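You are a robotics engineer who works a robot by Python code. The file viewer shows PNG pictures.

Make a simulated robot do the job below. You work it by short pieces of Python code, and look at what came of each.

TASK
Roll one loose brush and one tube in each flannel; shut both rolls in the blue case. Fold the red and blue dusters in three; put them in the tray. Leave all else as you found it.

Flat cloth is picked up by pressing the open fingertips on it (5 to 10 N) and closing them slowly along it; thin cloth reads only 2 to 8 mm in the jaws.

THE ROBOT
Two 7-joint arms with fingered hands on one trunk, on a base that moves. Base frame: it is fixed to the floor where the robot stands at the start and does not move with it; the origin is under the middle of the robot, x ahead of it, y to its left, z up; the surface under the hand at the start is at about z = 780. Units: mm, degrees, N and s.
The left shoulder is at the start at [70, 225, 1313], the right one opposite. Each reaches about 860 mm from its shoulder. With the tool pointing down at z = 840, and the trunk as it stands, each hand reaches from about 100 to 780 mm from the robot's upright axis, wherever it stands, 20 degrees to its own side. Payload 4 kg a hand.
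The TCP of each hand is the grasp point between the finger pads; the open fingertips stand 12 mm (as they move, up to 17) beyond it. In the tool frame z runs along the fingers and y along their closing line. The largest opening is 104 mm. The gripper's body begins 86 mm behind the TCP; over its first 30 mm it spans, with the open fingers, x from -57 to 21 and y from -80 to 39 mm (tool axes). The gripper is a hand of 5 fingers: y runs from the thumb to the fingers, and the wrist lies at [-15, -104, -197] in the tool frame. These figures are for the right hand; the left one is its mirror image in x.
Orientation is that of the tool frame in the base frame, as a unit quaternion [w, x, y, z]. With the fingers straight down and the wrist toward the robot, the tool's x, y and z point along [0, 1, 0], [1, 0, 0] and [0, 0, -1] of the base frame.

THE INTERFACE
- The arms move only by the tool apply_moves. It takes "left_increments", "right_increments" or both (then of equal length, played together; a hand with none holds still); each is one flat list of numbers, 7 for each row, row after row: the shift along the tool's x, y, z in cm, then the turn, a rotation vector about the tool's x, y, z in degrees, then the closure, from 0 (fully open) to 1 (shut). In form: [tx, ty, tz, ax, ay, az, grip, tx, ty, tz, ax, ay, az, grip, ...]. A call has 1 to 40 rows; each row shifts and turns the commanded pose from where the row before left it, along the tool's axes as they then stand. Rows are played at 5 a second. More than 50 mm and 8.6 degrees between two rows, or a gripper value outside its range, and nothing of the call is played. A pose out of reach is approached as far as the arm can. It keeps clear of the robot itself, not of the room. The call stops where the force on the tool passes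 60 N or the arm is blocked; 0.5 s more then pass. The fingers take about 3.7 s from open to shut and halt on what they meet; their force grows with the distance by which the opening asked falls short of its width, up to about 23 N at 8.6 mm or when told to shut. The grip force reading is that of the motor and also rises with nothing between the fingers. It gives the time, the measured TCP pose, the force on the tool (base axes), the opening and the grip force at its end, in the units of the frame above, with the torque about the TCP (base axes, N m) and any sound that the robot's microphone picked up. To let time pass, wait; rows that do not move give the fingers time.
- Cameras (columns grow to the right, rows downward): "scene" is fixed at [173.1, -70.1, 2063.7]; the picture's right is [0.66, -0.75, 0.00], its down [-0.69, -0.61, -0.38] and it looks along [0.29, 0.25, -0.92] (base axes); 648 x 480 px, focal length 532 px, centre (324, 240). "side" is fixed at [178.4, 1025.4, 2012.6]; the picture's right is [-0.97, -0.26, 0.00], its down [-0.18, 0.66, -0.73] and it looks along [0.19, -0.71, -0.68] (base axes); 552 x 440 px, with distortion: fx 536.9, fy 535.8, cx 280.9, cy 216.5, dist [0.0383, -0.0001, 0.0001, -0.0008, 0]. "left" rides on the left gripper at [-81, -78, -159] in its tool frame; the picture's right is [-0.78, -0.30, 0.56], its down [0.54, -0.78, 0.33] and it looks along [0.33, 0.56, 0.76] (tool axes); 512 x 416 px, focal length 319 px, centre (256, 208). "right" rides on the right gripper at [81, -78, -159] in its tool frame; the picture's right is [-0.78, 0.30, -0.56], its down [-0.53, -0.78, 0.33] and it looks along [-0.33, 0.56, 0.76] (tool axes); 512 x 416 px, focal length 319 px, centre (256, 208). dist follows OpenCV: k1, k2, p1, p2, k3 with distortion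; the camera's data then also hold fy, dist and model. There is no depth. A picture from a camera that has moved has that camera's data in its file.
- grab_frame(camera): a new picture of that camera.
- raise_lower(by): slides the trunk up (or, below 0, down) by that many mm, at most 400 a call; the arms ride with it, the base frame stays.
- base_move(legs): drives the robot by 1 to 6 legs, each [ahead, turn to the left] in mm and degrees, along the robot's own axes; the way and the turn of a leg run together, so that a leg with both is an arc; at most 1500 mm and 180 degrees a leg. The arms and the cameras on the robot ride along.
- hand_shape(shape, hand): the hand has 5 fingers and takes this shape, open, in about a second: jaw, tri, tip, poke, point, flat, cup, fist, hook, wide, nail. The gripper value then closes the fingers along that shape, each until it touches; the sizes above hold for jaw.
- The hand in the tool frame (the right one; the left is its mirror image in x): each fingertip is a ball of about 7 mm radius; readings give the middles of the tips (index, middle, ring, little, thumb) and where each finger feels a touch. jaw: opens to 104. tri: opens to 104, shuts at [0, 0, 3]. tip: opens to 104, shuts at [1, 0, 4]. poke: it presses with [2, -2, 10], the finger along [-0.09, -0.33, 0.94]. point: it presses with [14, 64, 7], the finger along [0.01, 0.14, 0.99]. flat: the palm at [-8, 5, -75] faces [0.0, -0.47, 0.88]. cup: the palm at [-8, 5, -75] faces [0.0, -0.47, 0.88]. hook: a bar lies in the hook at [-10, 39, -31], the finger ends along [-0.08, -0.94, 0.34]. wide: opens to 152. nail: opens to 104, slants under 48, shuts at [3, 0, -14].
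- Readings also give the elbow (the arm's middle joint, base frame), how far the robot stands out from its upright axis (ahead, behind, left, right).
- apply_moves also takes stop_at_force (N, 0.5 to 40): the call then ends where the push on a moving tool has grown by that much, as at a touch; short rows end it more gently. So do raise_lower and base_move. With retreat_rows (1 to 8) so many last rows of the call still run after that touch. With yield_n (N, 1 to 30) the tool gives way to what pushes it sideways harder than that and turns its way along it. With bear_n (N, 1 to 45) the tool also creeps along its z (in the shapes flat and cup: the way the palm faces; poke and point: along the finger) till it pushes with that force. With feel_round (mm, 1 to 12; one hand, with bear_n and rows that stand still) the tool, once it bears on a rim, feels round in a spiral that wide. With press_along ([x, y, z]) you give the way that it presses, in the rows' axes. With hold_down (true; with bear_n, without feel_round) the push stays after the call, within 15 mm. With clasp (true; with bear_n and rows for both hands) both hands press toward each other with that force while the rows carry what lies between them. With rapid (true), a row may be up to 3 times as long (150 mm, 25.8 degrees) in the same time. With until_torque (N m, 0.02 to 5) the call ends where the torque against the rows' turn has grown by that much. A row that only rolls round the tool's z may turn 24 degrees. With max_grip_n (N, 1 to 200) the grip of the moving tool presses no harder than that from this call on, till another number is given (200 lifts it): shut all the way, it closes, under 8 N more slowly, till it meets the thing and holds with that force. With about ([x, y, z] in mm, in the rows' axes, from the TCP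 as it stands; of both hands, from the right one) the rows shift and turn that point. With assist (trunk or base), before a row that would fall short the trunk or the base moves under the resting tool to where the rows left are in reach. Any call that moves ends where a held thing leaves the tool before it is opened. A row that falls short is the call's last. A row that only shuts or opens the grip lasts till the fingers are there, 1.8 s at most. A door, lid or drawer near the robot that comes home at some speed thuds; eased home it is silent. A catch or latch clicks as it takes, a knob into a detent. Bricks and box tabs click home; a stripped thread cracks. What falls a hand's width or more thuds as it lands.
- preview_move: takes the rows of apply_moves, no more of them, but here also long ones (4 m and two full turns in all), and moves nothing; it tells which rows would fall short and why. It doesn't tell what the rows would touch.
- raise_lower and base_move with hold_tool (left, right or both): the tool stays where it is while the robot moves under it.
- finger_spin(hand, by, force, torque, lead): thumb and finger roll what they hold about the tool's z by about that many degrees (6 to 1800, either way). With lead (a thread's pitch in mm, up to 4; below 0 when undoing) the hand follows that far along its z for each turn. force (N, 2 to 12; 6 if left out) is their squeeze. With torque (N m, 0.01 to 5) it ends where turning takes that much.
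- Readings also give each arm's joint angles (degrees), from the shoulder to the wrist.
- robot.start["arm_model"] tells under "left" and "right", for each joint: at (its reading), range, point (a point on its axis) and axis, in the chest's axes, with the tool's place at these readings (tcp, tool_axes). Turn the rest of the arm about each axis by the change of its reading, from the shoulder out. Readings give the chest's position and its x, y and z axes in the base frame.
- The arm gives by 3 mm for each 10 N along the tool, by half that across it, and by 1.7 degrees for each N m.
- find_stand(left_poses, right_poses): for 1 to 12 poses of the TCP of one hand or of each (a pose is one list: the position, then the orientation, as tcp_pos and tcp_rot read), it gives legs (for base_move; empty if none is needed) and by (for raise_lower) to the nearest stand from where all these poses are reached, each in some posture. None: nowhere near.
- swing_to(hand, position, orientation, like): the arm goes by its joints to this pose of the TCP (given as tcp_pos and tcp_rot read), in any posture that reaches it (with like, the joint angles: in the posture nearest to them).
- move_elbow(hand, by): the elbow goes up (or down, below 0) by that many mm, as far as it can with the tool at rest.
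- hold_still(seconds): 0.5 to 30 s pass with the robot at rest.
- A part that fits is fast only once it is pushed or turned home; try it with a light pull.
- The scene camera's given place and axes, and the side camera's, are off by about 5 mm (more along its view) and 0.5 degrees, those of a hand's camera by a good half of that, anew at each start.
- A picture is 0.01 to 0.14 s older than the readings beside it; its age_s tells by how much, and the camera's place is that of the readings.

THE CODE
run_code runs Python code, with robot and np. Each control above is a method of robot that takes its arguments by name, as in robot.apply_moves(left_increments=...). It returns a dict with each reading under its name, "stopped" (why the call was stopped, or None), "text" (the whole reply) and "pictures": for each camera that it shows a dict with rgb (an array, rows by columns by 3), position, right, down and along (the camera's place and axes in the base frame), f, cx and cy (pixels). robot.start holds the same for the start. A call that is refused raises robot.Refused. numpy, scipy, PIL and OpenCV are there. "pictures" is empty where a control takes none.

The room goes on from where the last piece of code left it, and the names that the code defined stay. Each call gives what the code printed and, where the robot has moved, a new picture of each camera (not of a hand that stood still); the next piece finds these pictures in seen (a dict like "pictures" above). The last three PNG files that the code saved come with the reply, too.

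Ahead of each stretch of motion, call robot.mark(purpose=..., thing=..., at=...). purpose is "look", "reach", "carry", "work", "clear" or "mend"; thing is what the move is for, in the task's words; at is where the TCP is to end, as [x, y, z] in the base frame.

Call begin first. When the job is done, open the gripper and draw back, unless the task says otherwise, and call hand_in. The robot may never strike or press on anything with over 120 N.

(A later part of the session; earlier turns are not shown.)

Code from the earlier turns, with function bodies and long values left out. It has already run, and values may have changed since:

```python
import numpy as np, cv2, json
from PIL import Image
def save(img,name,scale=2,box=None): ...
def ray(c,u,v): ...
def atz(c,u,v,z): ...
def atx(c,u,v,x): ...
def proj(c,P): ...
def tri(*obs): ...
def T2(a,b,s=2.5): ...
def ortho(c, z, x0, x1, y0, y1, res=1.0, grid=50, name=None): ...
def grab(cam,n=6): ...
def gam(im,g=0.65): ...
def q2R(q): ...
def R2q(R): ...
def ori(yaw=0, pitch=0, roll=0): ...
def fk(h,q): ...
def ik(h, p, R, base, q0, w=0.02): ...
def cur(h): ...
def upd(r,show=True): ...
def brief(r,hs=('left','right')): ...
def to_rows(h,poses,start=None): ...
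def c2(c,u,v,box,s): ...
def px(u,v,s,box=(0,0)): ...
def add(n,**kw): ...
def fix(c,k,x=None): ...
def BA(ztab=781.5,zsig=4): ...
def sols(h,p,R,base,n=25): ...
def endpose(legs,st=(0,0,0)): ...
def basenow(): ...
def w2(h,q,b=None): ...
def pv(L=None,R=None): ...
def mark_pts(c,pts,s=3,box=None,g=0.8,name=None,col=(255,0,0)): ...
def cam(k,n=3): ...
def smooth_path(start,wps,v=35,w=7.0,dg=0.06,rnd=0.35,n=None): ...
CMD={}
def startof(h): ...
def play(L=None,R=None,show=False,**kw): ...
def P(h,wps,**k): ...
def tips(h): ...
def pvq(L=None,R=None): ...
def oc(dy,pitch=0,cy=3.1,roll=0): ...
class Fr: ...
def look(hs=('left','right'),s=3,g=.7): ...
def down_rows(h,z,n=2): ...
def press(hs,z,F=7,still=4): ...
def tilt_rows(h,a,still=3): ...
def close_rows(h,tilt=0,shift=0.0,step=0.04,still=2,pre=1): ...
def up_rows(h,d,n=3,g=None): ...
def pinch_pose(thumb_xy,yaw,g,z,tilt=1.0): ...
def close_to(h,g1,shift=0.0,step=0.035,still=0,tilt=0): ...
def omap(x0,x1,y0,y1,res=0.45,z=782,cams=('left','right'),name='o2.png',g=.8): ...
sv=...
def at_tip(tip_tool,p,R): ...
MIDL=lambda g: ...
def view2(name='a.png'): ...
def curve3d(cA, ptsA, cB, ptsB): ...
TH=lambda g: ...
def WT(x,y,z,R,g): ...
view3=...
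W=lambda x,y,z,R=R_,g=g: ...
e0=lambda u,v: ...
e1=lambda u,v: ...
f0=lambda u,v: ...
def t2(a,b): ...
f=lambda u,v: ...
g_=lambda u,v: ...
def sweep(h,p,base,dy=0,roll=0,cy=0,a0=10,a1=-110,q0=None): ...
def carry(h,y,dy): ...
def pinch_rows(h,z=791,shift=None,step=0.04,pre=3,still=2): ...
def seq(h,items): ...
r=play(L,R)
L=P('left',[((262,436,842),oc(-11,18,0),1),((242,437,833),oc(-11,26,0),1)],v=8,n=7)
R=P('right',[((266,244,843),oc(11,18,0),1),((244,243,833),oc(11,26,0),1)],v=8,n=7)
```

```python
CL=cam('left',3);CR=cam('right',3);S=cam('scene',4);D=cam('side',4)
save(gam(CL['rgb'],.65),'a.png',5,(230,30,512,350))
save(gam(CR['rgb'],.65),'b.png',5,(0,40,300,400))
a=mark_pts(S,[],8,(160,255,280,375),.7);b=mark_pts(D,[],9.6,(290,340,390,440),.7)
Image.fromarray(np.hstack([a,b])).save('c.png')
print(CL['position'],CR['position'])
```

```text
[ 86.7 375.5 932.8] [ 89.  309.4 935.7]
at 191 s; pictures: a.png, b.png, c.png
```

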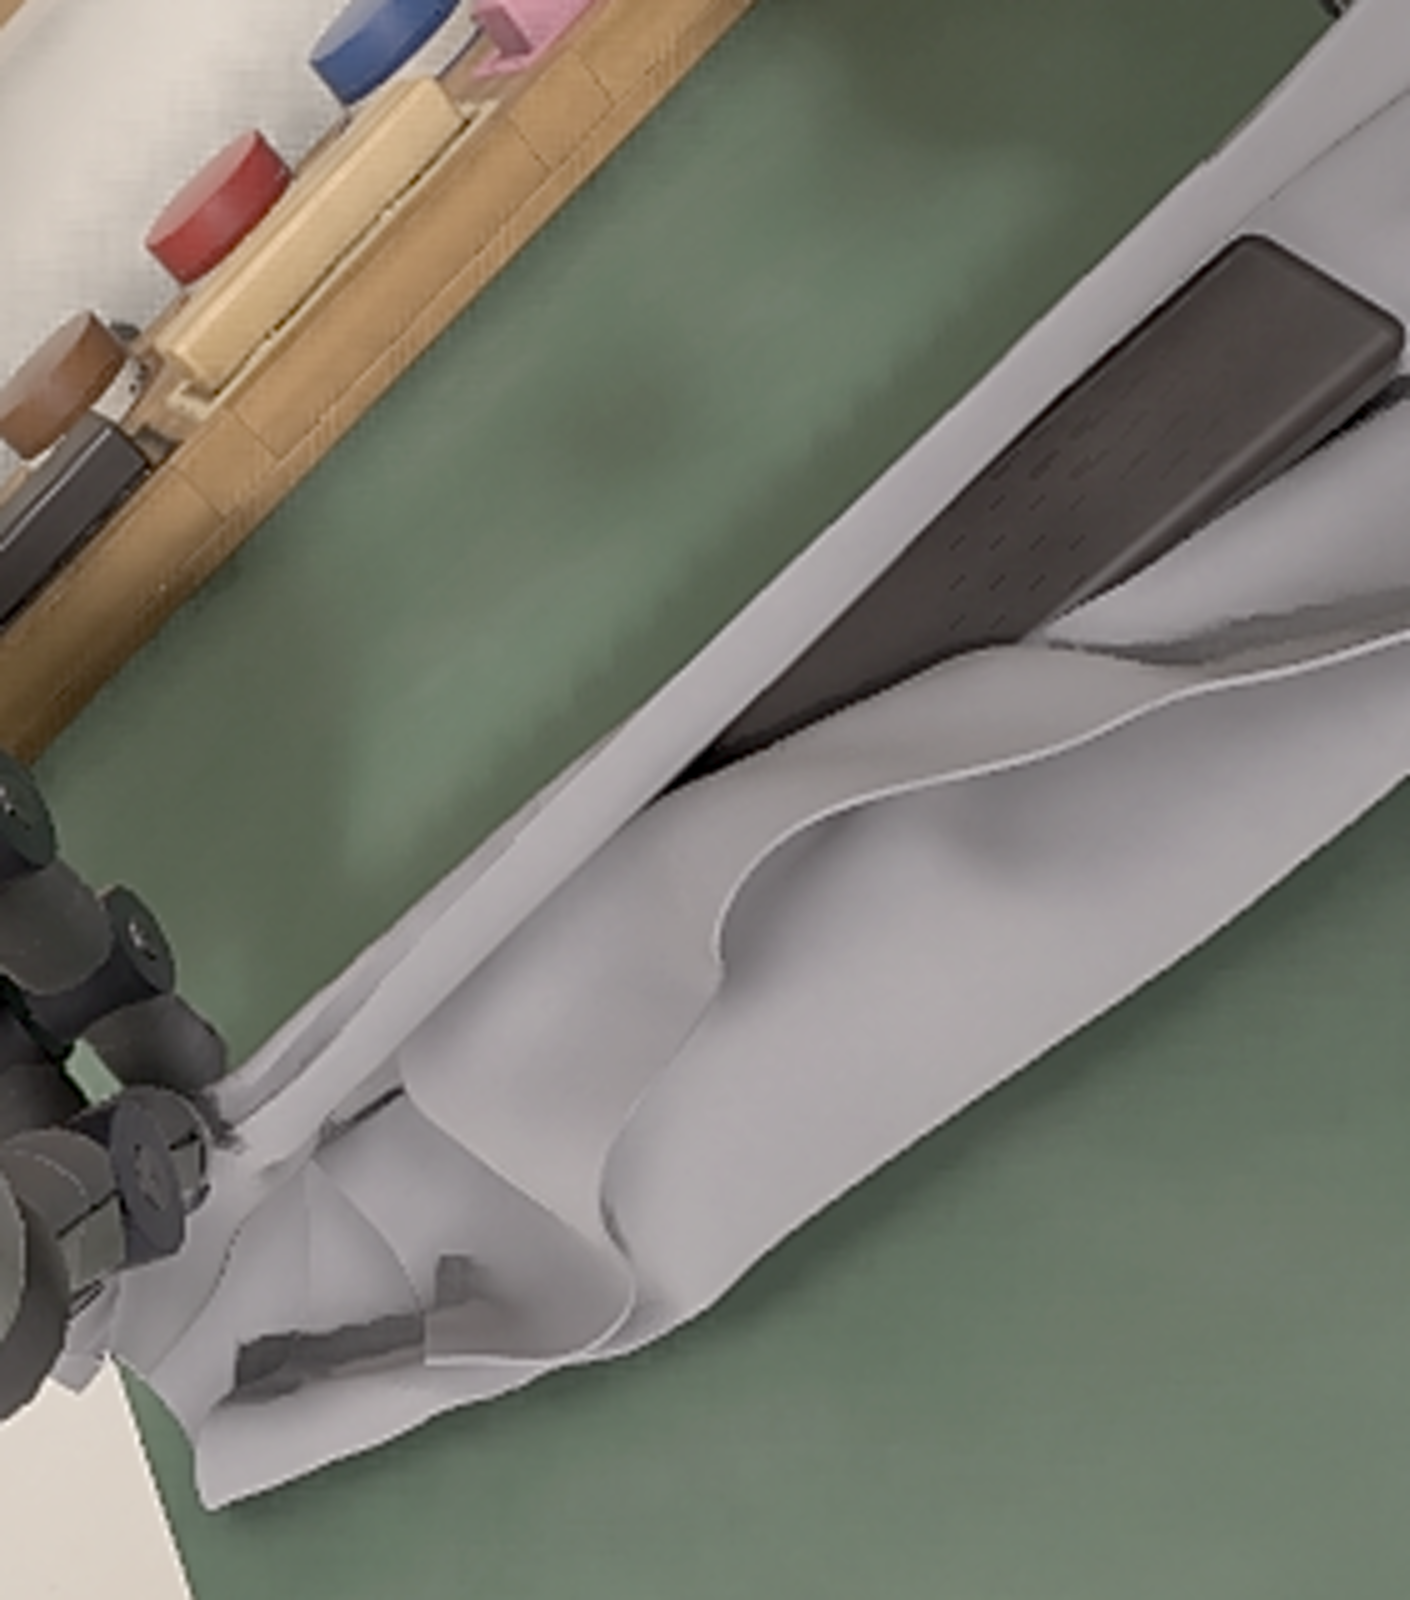

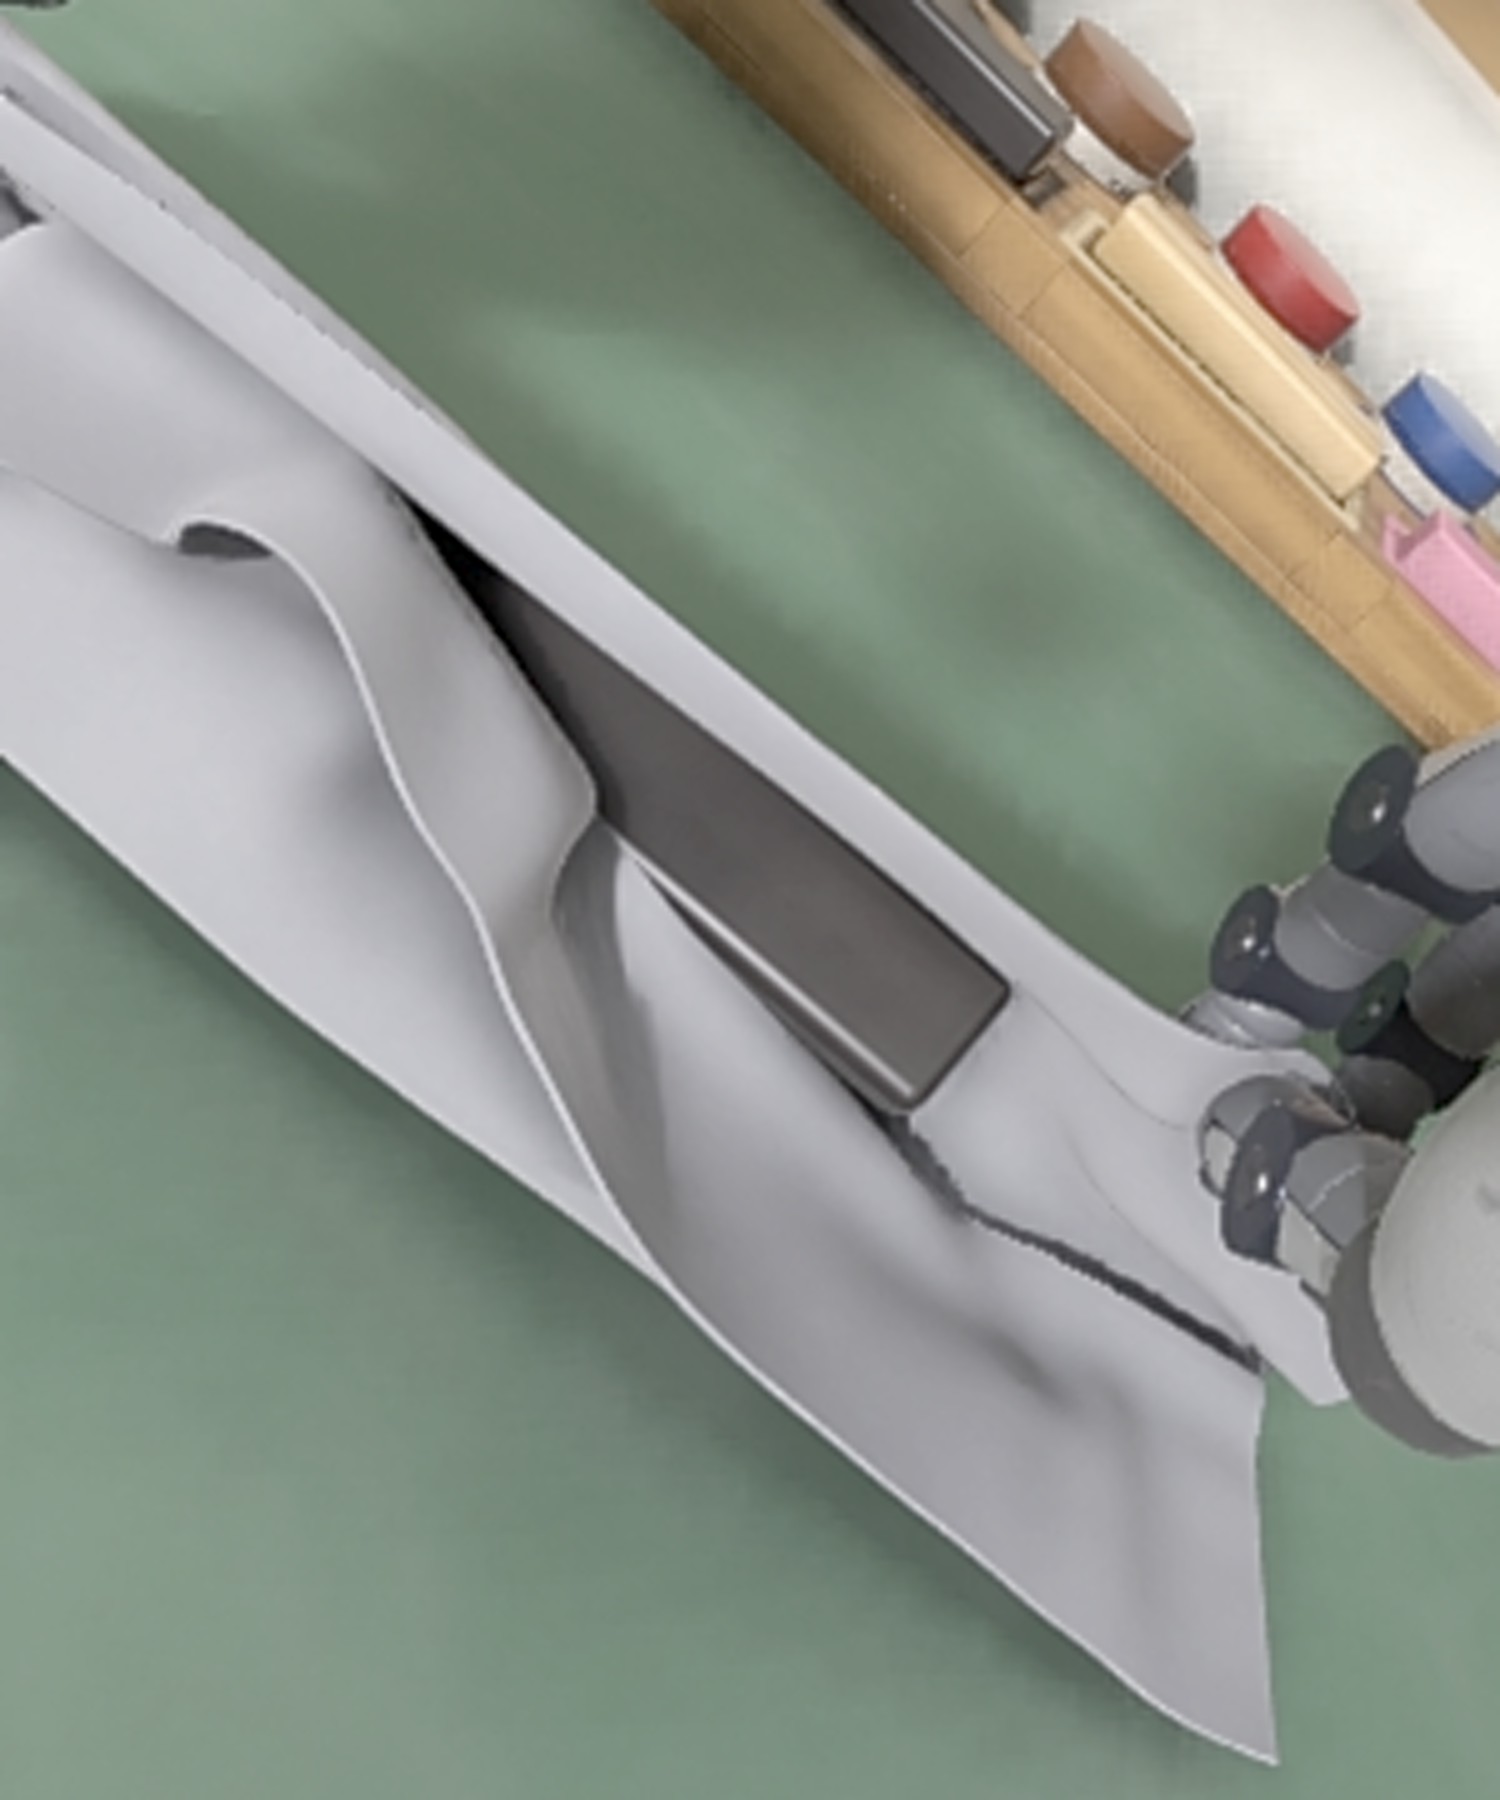

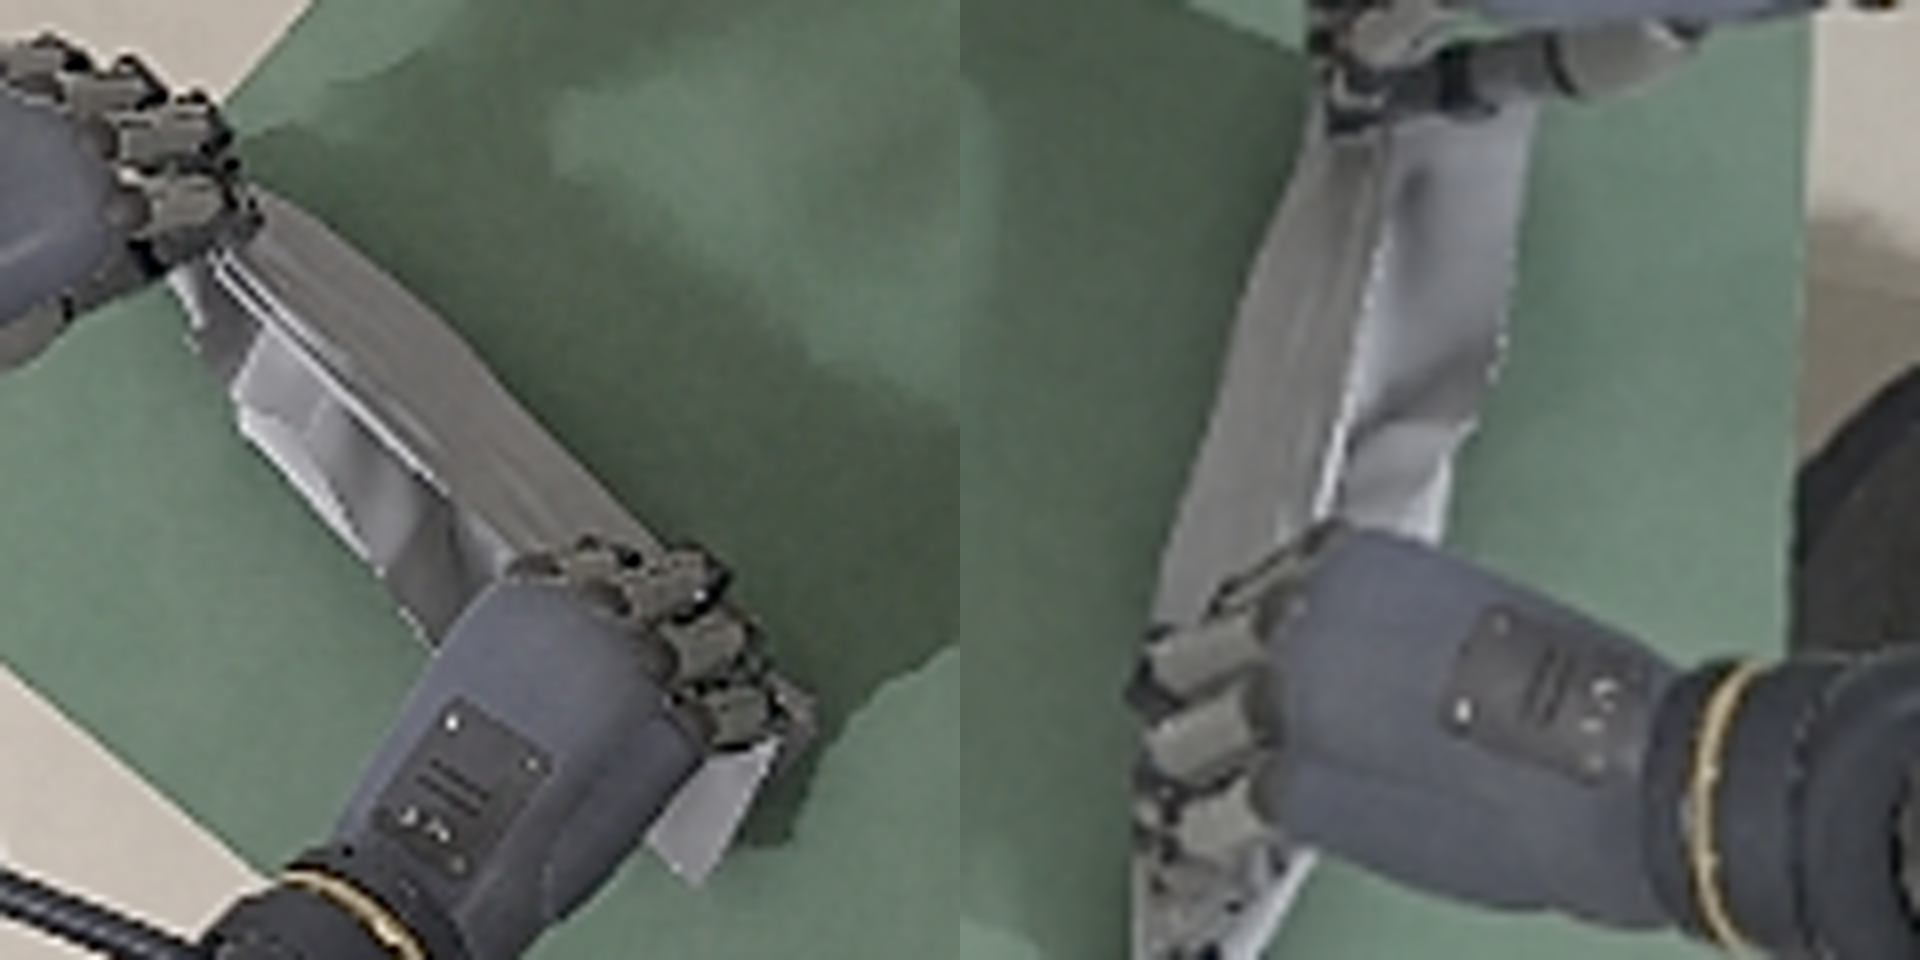

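```python
fl=lambda u,v:(CL,*px(u,v,5,(230,30)));fr=lambda u,v:(CR,*px(u,v,5,(0,40)))
fs=lambda u,v:(S,*px(u,v,8,(160,255)));fd=lambda u,v:(D,*px(u-960,v,9.6,(290,340)))
print('brush top far',tri(fl(1245,233),fr(1012,988)))
print('brush top near',tri(fl(1405,330),fr(912,1108)))
print('edge bump',tri(fl(718,970),fr(178,535)))
print('crease',tri(fl(1020,640),fr(597,810)))
print('right corner',tri(fr(1277,1763),fs(697,885)))
for z in (800,810,820):
    print(z,'hem edge scene',[atz(S,*fs(u,v)[1:],z)[:2].round(0).tolist() for u,v in ((320,215),(450,330),(560,440),(650,530))],'side',[atz(D,*fd(u,v)[1:],z)[:2].round(0).tolist() for u,v in ((1160,590),(1200,440),(1250,280),(1305,150))])
```

```text
brush top far (array([258.5, 274.4, 813.3]), [0.0, 0.0])
brush top near (array([241.8, 274.7, 801.8]), [0.0, 0.0])
edge bump (array([228.8, 372.9, 807.6]), [0.5, 0.5])
crease (array([236.4, 325.5, 809.1]), [0.6, 0.6])
right corner (array([208.1, 195.6, 793.8]), [2.8, 2.8])
800 hem edge scene [[278.0, 425.0], [279.0, 369.0], [277.0, 320.0], [275.0, 280.0]] side [[278.0, 380.0], [277.0, 337.0], [274.0, 289.0], [268.0, 246.0]]
810 hem edge scene [[277.0, 421.0], [278.0, 365.0], [276.0, 316.0], [274.0, 277.0]] side [[277.0, 385.0], [276.0, 343.0], [273.0, 295.0], [267.0, 253.0]]
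820 hem edge scene [[276.0, 417.0], [277.0, 362.0], [275.0, 313.0], [273.0, 274.0]] side [[276.0, 391.0], [275.0, 349.0], [272.0, 301.0], [266.0, 259.0]]
at 191 s; pictures: none, as the robot has not moved
```

```python
robot.mark(purpose='work',thing='lay the grey flannel on the brush and tube',at=[252,437,818])
L=P('left',[((252,437,821),oc(-11,20,0),1)],v=8,n=4)
R=P('right',[((254,243,820),oc(11,20,0),1)],v=8,n=4)
play(L,R)
robot.mark(purpose='clear',thing='grey flannel',at=[285,440,870])
Rl=oc(-11,20,0)
L=[((252,437,821),Rl,g) for g in (.9,.8,.72,.72)]
L+=smooth_path((np.array([252,437,821.]),Rl,.72),[((250,441,850),oc(-9,14,0),.66),((275,440,875),oc(-5,0,0),.6)],n=6)
play(L)
view3();sv((270,335,380,440),8,'b.png')
```

```text
t 191.8 stopped None
  left [249.7, 437.1, 817.8] F [0.8, -1.5, 0.5] gap 3.8 gf 23.6 q [5.0, 68.8, -62.3, 107.2, -49.1, -30.5, 108.9]
  right [253.3, 243.6, 818.8] F [-1.7, 3.8, 2.7] gap 3.5 gf 22.7 q [32.8, -0.2, -98.1, 84.6, -23.9, -85.3, 92.6]
   err left [-2.3  0.1 -3.2] 0.1
   err right [-0.7  0.6 -1.2] 0.4
    ["left joints allow a turn about the tool's z of: [20.0, -170.0]", "right joints allow a turn about the tool's z of: [20.0, -110.0]"]
t 195.2 stopped None
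  left [273.2, 440.3, 871.4] F [-0.2, 1.6, -1.1] gap 40.9 gf 0.0 q [33.4, 73.3, -74.1, 114.7, 21.2, -37.9, 62.3]
   err left [-1.8  0.3 -3.6] 0.5
    ["left joints allow a turn about the tool's z of: [20.0, -130.0]"]
at 195 s; pictures: scene, right, left, side, a.png, b.png
```

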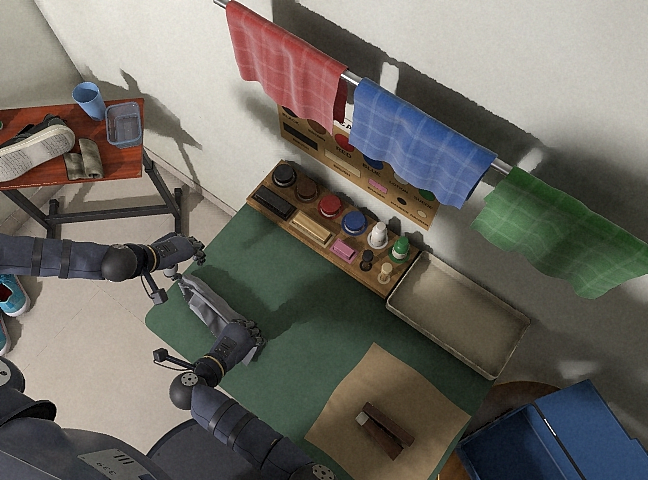

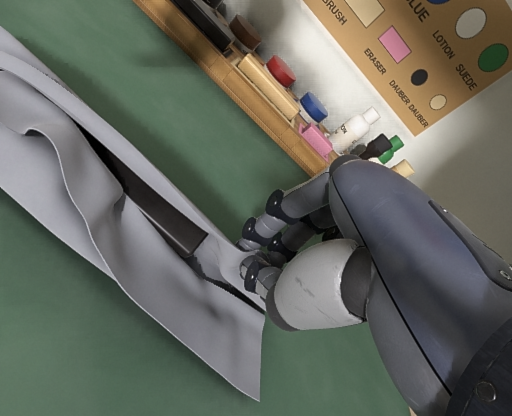

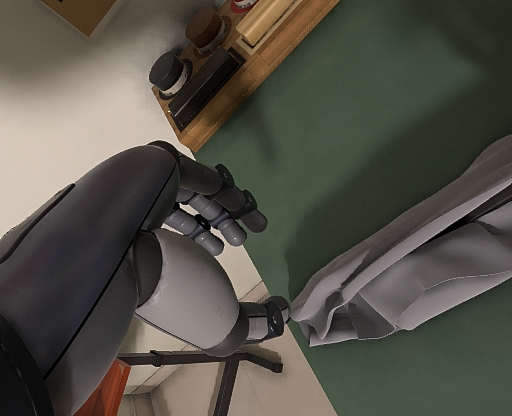

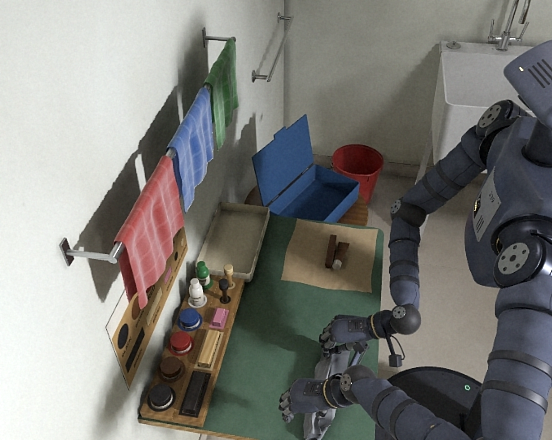

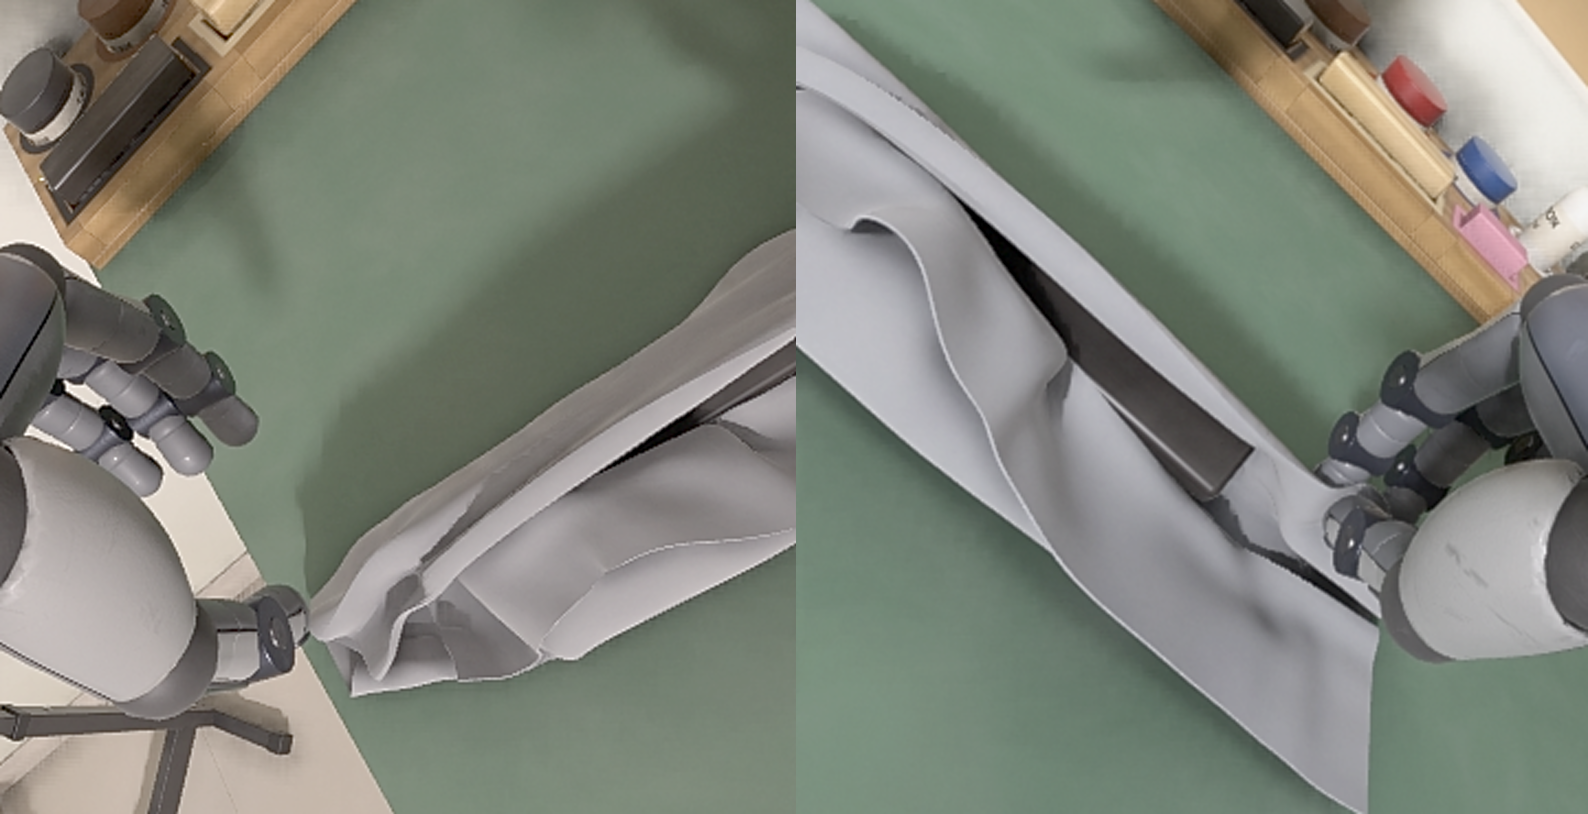

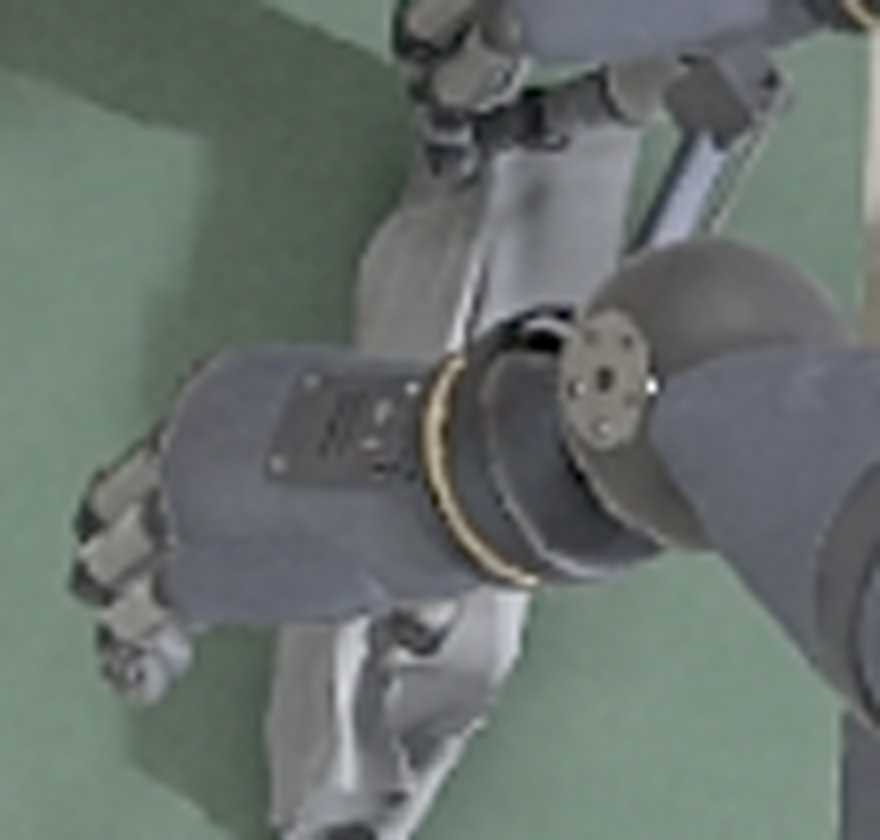

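```python
CMD.pop('left',None)
def WF(x,y,z,R,g): return (at_tip(MIDL(g),(x,y,z),R),R,g)
print(MIDL(.6))
Rl=oc(0,-42,0)
w1=WF(335,385,850,oc(0,-22,0),.6);w2_=WF(322,356,800,Rl,.6)
L=P('left',[w1,w2_])
later=[WF(282,356,790,Rl,.6),WF(280,356,806,Rl,.6),(np.array([250,345,845.]),oc(0,-30,0),1),(np.array([205,345,815.]),oc(0,-5,0),1)]
if pvq(L+later):
    robot.mark(purpose='reach',thing='far edge of the grey flannel',at=w2_[0].tolist())
    play(L)
    print(tips('left'))
    CL=cam('left',3);save(gam(CL['rgb'],.6),'a.png',3)
```

```text
[11.  27.8  4. ]
PREVIEW 12 every row is in reach
t 197.2 stopped None
  left [303.9, 346.0, 821.3] F [-4.9, 2.8, 1.1] gap 40.9 gf 0.0 q [51.1, 38.0, -78.7, 78.6, 65.3, -75.5, 37.4]
   err left [-0.1  1.  -0.3] 0.3
    ["left joints allow a turn about the tool's z of: [80.0, -100.0]"]
[[322.2 340.2 799.5]
 [322.2 357.3 799.5]
 [324.1 373.6 802.9]
 [334.3 388.7 810.1]
 [280.8 346.9 838.5]]
at 197 s; pictures: scene, left, side, a.png
```

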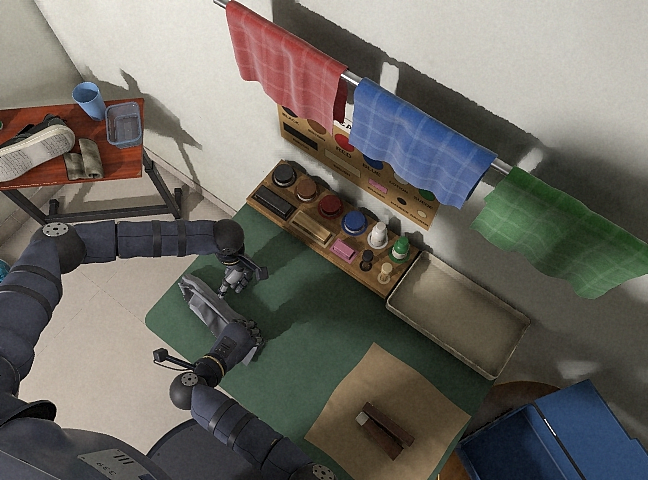

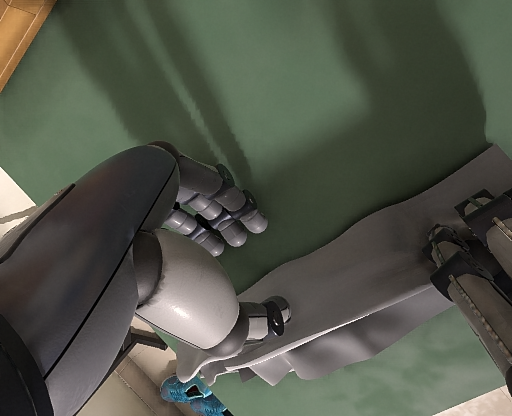

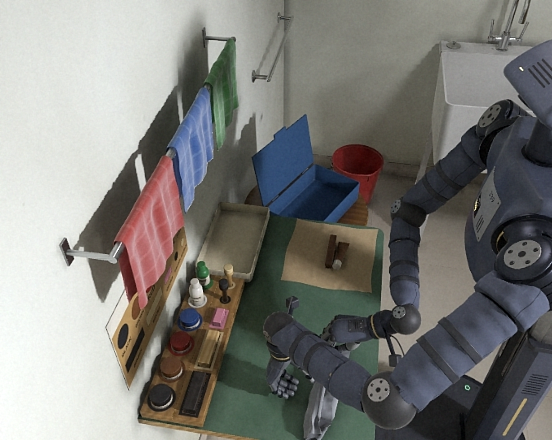

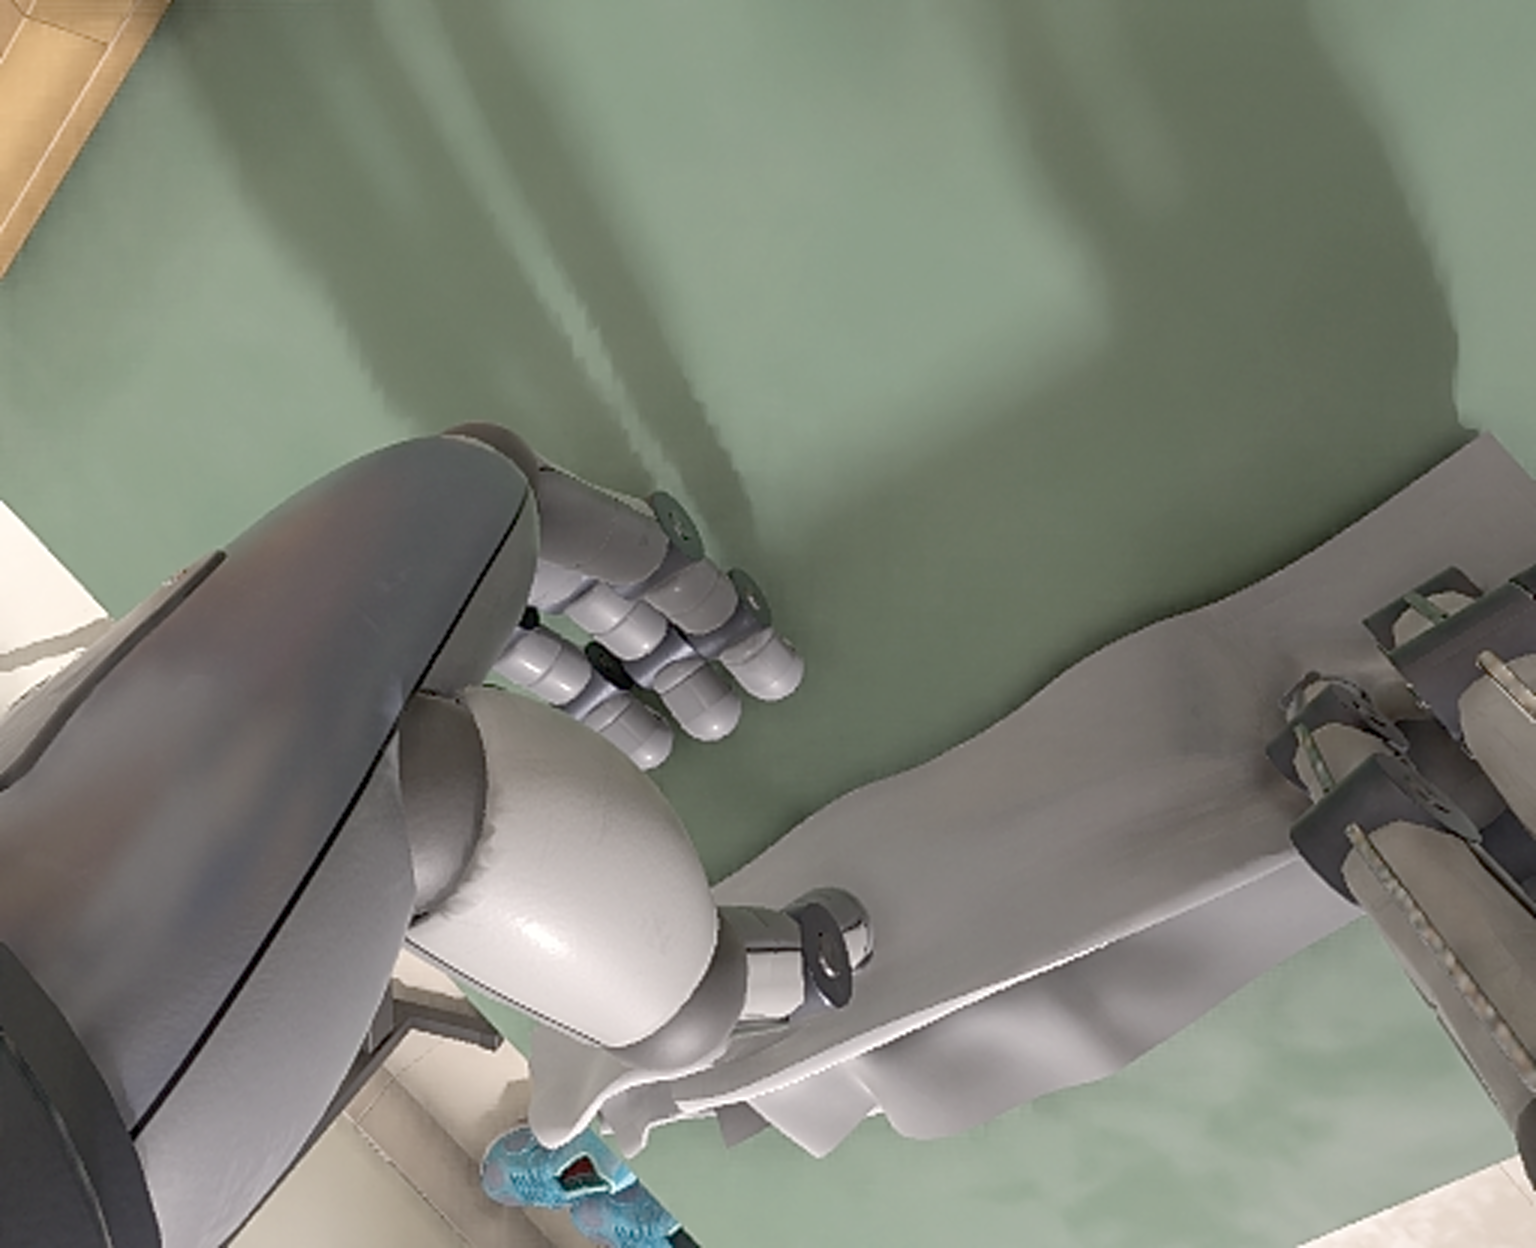

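```python
S=cam('scene',6)
save(gam(S['rgb'],.7),'a.png',12,(170,260,270,360))
E=[px(u,v,3) for u,v in ((720,885),(840,792),(920,765),(1010,712),(1100,648),(1230,595),(1350,528),(1483,432))]
for z in (785,795,805):
    print(z,[atz(CL,*e,z)[:2].round(0).tolist() for e in E])
im=mark_pts(S,[atz(CL,*e,785) for e in E],12,(170,260,270,360),.7)
for e in E:
    for z,c in ((795,(0,255,0)),(805,(0,0,255))):
        u,v=proj(S,atz(CL,*e,z))[:2];cv2.circle(im,(int((u+.5-170)*12),int((v+.5-260)*12)),4,c,-1)
Image.fromarray(im).save('a.png')
```

```text
785 [[284.0, 392.0], [289.0, 351.0], [284.0, 331.0], [285.0, 306.0], [287.0, 282.0], [282.0, 255.0], [282.0, 230.0], [285.0, 203.0]]
795 [[287.0, 386.0], [292.0, 346.0], [288.0, 327.0], [288.0, 304.0], [290.0, 282.0], [286.0, 256.0], [285.0, 232.0], [289.0, 206.0]]
805 [[290.0, 380.0], [295.0, 342.0], [291.0, 324.0], [291.0, 302.0], [293.0, 281.0], [289.0, 256.0], [289.0, 234.0], [292.0, 209.0]]
Traceback (most recent call last):
  File "code82", line 9, in <module>
    u,v=proj(S,atz(CL,*e,z))[:2];cv2.circle(im,(int((u+.5-170)*12),int((v+.5-260)*12)),4,c,-1)
    ^^^
ValueError: not enough values to unpack (expected 2, got 1)
at 197 s; pictures: a.png
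```

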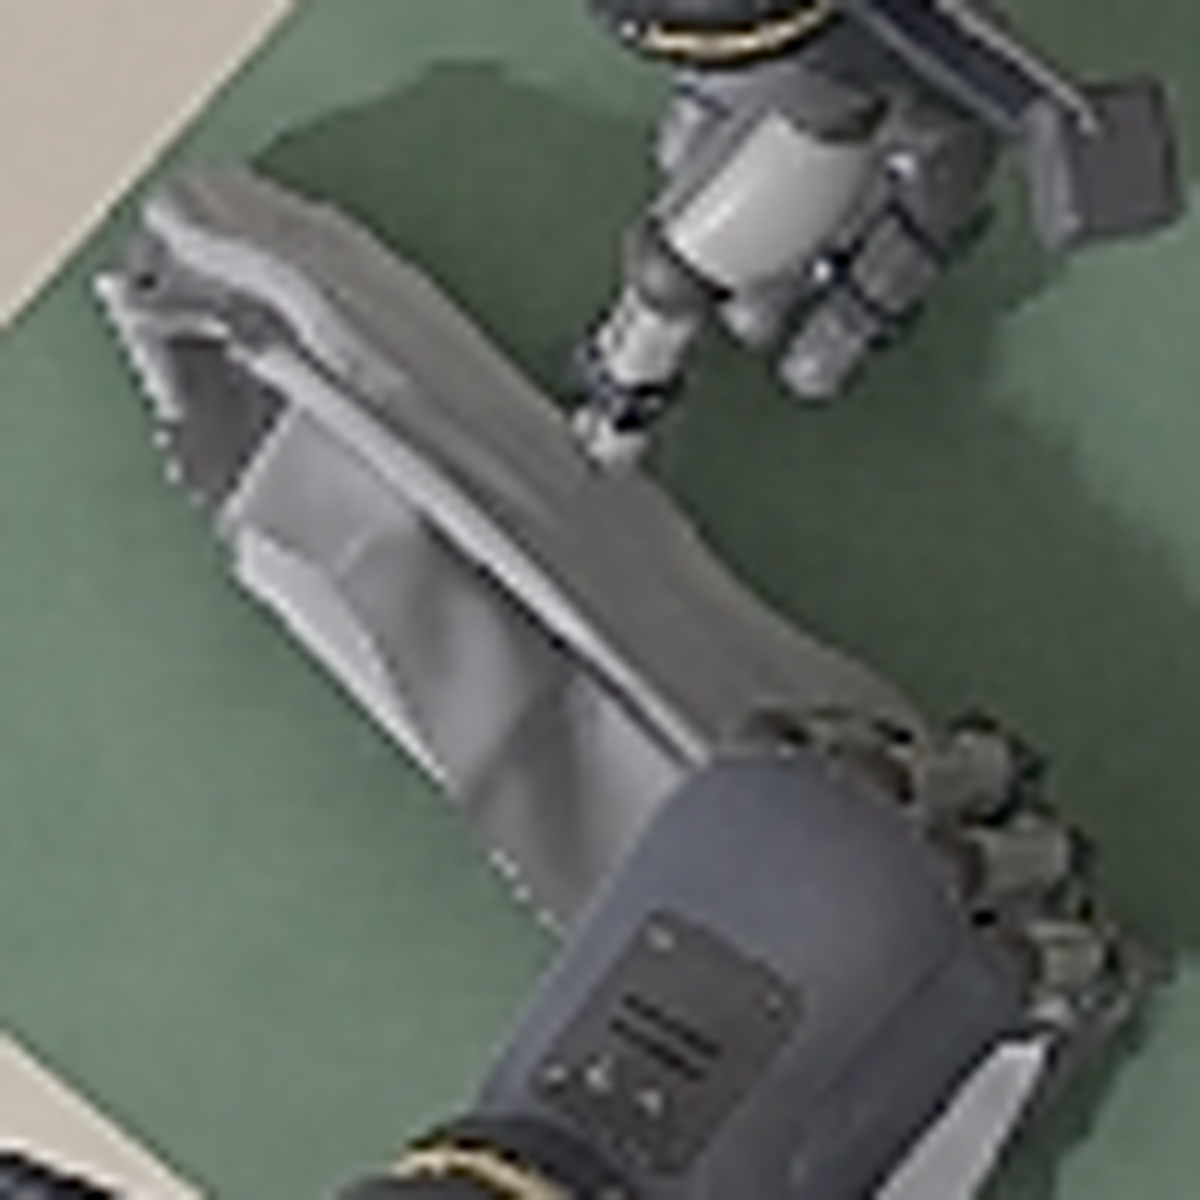

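```python
ES=[px(u,v,12,(170,260)) for u,v in ((240,170),(350,222),(450,310),(560,412),(640,472),(710,555),(780,625),(860,670),(925,715))]
for r_ in curve3d(CL,E[:6],S,ES): print(r_)
print([atz(S,*e,797)[:2].round(0).tolist() for e in ES])
```

```text
(array([284.1, 391.4, 786.4]), [0.0, 0.0])
(array([286.2, 353.8, 777.3]), [0.0, 0.0])
(array([283.4, 331.5, 782. ]), [0.0, 0.0])
(array([283.7, 306.8, 782.7]), [0.1, 0.1])
(array([287.5, 282.1, 787.3]), [0.1, 0.1])
(array([289.4, 262. , 817.7]), [6.7, 6.7])
[[276.0, 460.0], [283.0, 434.0], [283.0, 405.0], [283.0, 373.0], [285.0, 352.0], [282.0, 329.0], [281.0, 308.0], [285.0, 289.0], [287.0, 273.0]]
at 197 s; pictures: none, as the robot has not moved
```

```python
def movecam(c,h,p2,R2):
    p,R=cur(h);T=R2*R.inv();o=dict(c)
    o['position']=T.apply(np.array(c['position'])-p)+p2
    for k in ('right','down','along'): o[k]=T.apply(c[k])
    return o
C0=movecam(CL,'left',np.array([273.2,440.3,871.4]),oc(-5,0,0))
E0=[px(u,v,2.2,(150,30)) for u,v in ((310,600),(358,540),(450,482),(510,437),(560,400),(620,362),(685,320),(712,285),(738,260),(795,228))]
for r_ in curve3d(CL,E[:6],C0,E0): print(r_)
print('corner bump',tri((CL,*px(1100,648,3)),(C0,*px(738,260,2.2,(150,30)))))
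print('brush',[tri((CL,*px(1150,928,3)),(cam('right',2),*px(1210-796,400,2.2,(0,30))))])
```

```text
(array([283.8, 391.7, 785.8]), [0.1, 0.1])
(array([287.4, 352.2, 781.2]), [0.1, 0.1])
(array([284.7, 330.2, 786. ]), [0.0, 0.0])
(array([285.1, 306. , 786.5]), [0.1, 0.1])
(array([288.4, 281.9, 790.1]), [0.1, 0.1])
(array([286.3, 261.9, 785.7]), [7.5, 7.5])
corner bump (array([288.9, 284.4, 787.5]), [2.6, 2.6])
brush [(array([247.6, 297.5, 824.1]), [3.2, 3.2])]
at 197 s; pictures: none, as the robot has not moved
```

```python
robot.mark(purpose='work',thing='tip up the far edge of the grey flannel',at=[283,345,808])
Rl=oc(0,-19,0)
L=P('left',[WT(251,345,842,oc(0,-26,0),.42),WT(246,345,828,Rl,.4),WT(245,345,818,Rl,.4)],v=12,n=9)
r=play(L,stop_at_force=5)
print(tips('left'))
CL=cam('left',3);CR=cam('right',2)
a=mark_pts(CL,[],2.6,(150,100,512,416),.6);b=mark_pts(CR,[],2.6,(0,0,300,316),.7)
Image.fromarray(np.hstack([a,b])).save('a.png')
```

```text
t 199.4 stopped None
  left [283.6, 346.1, 807.8] F [-2.1, 3.1, 0.5] gap 62.1 gf 0.0 q [42.4, 49.9, -80.6, 101.0, 37.3, -59.5, 58.6]
   err left [ 0.6  1.1 -0.3] 0.3
    ["left joints allow a turn about the tool's z of: [180.0, -140.0]"]
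[[318.6 341.  791.6]
 [318.1 357.9 791.5]
 [320.8 374.2 795.5]
 [326.3 389.  805.8]
 [245.8 345.8 817.1]]
at 199 s; pictures: scene, left, side, a.png
```

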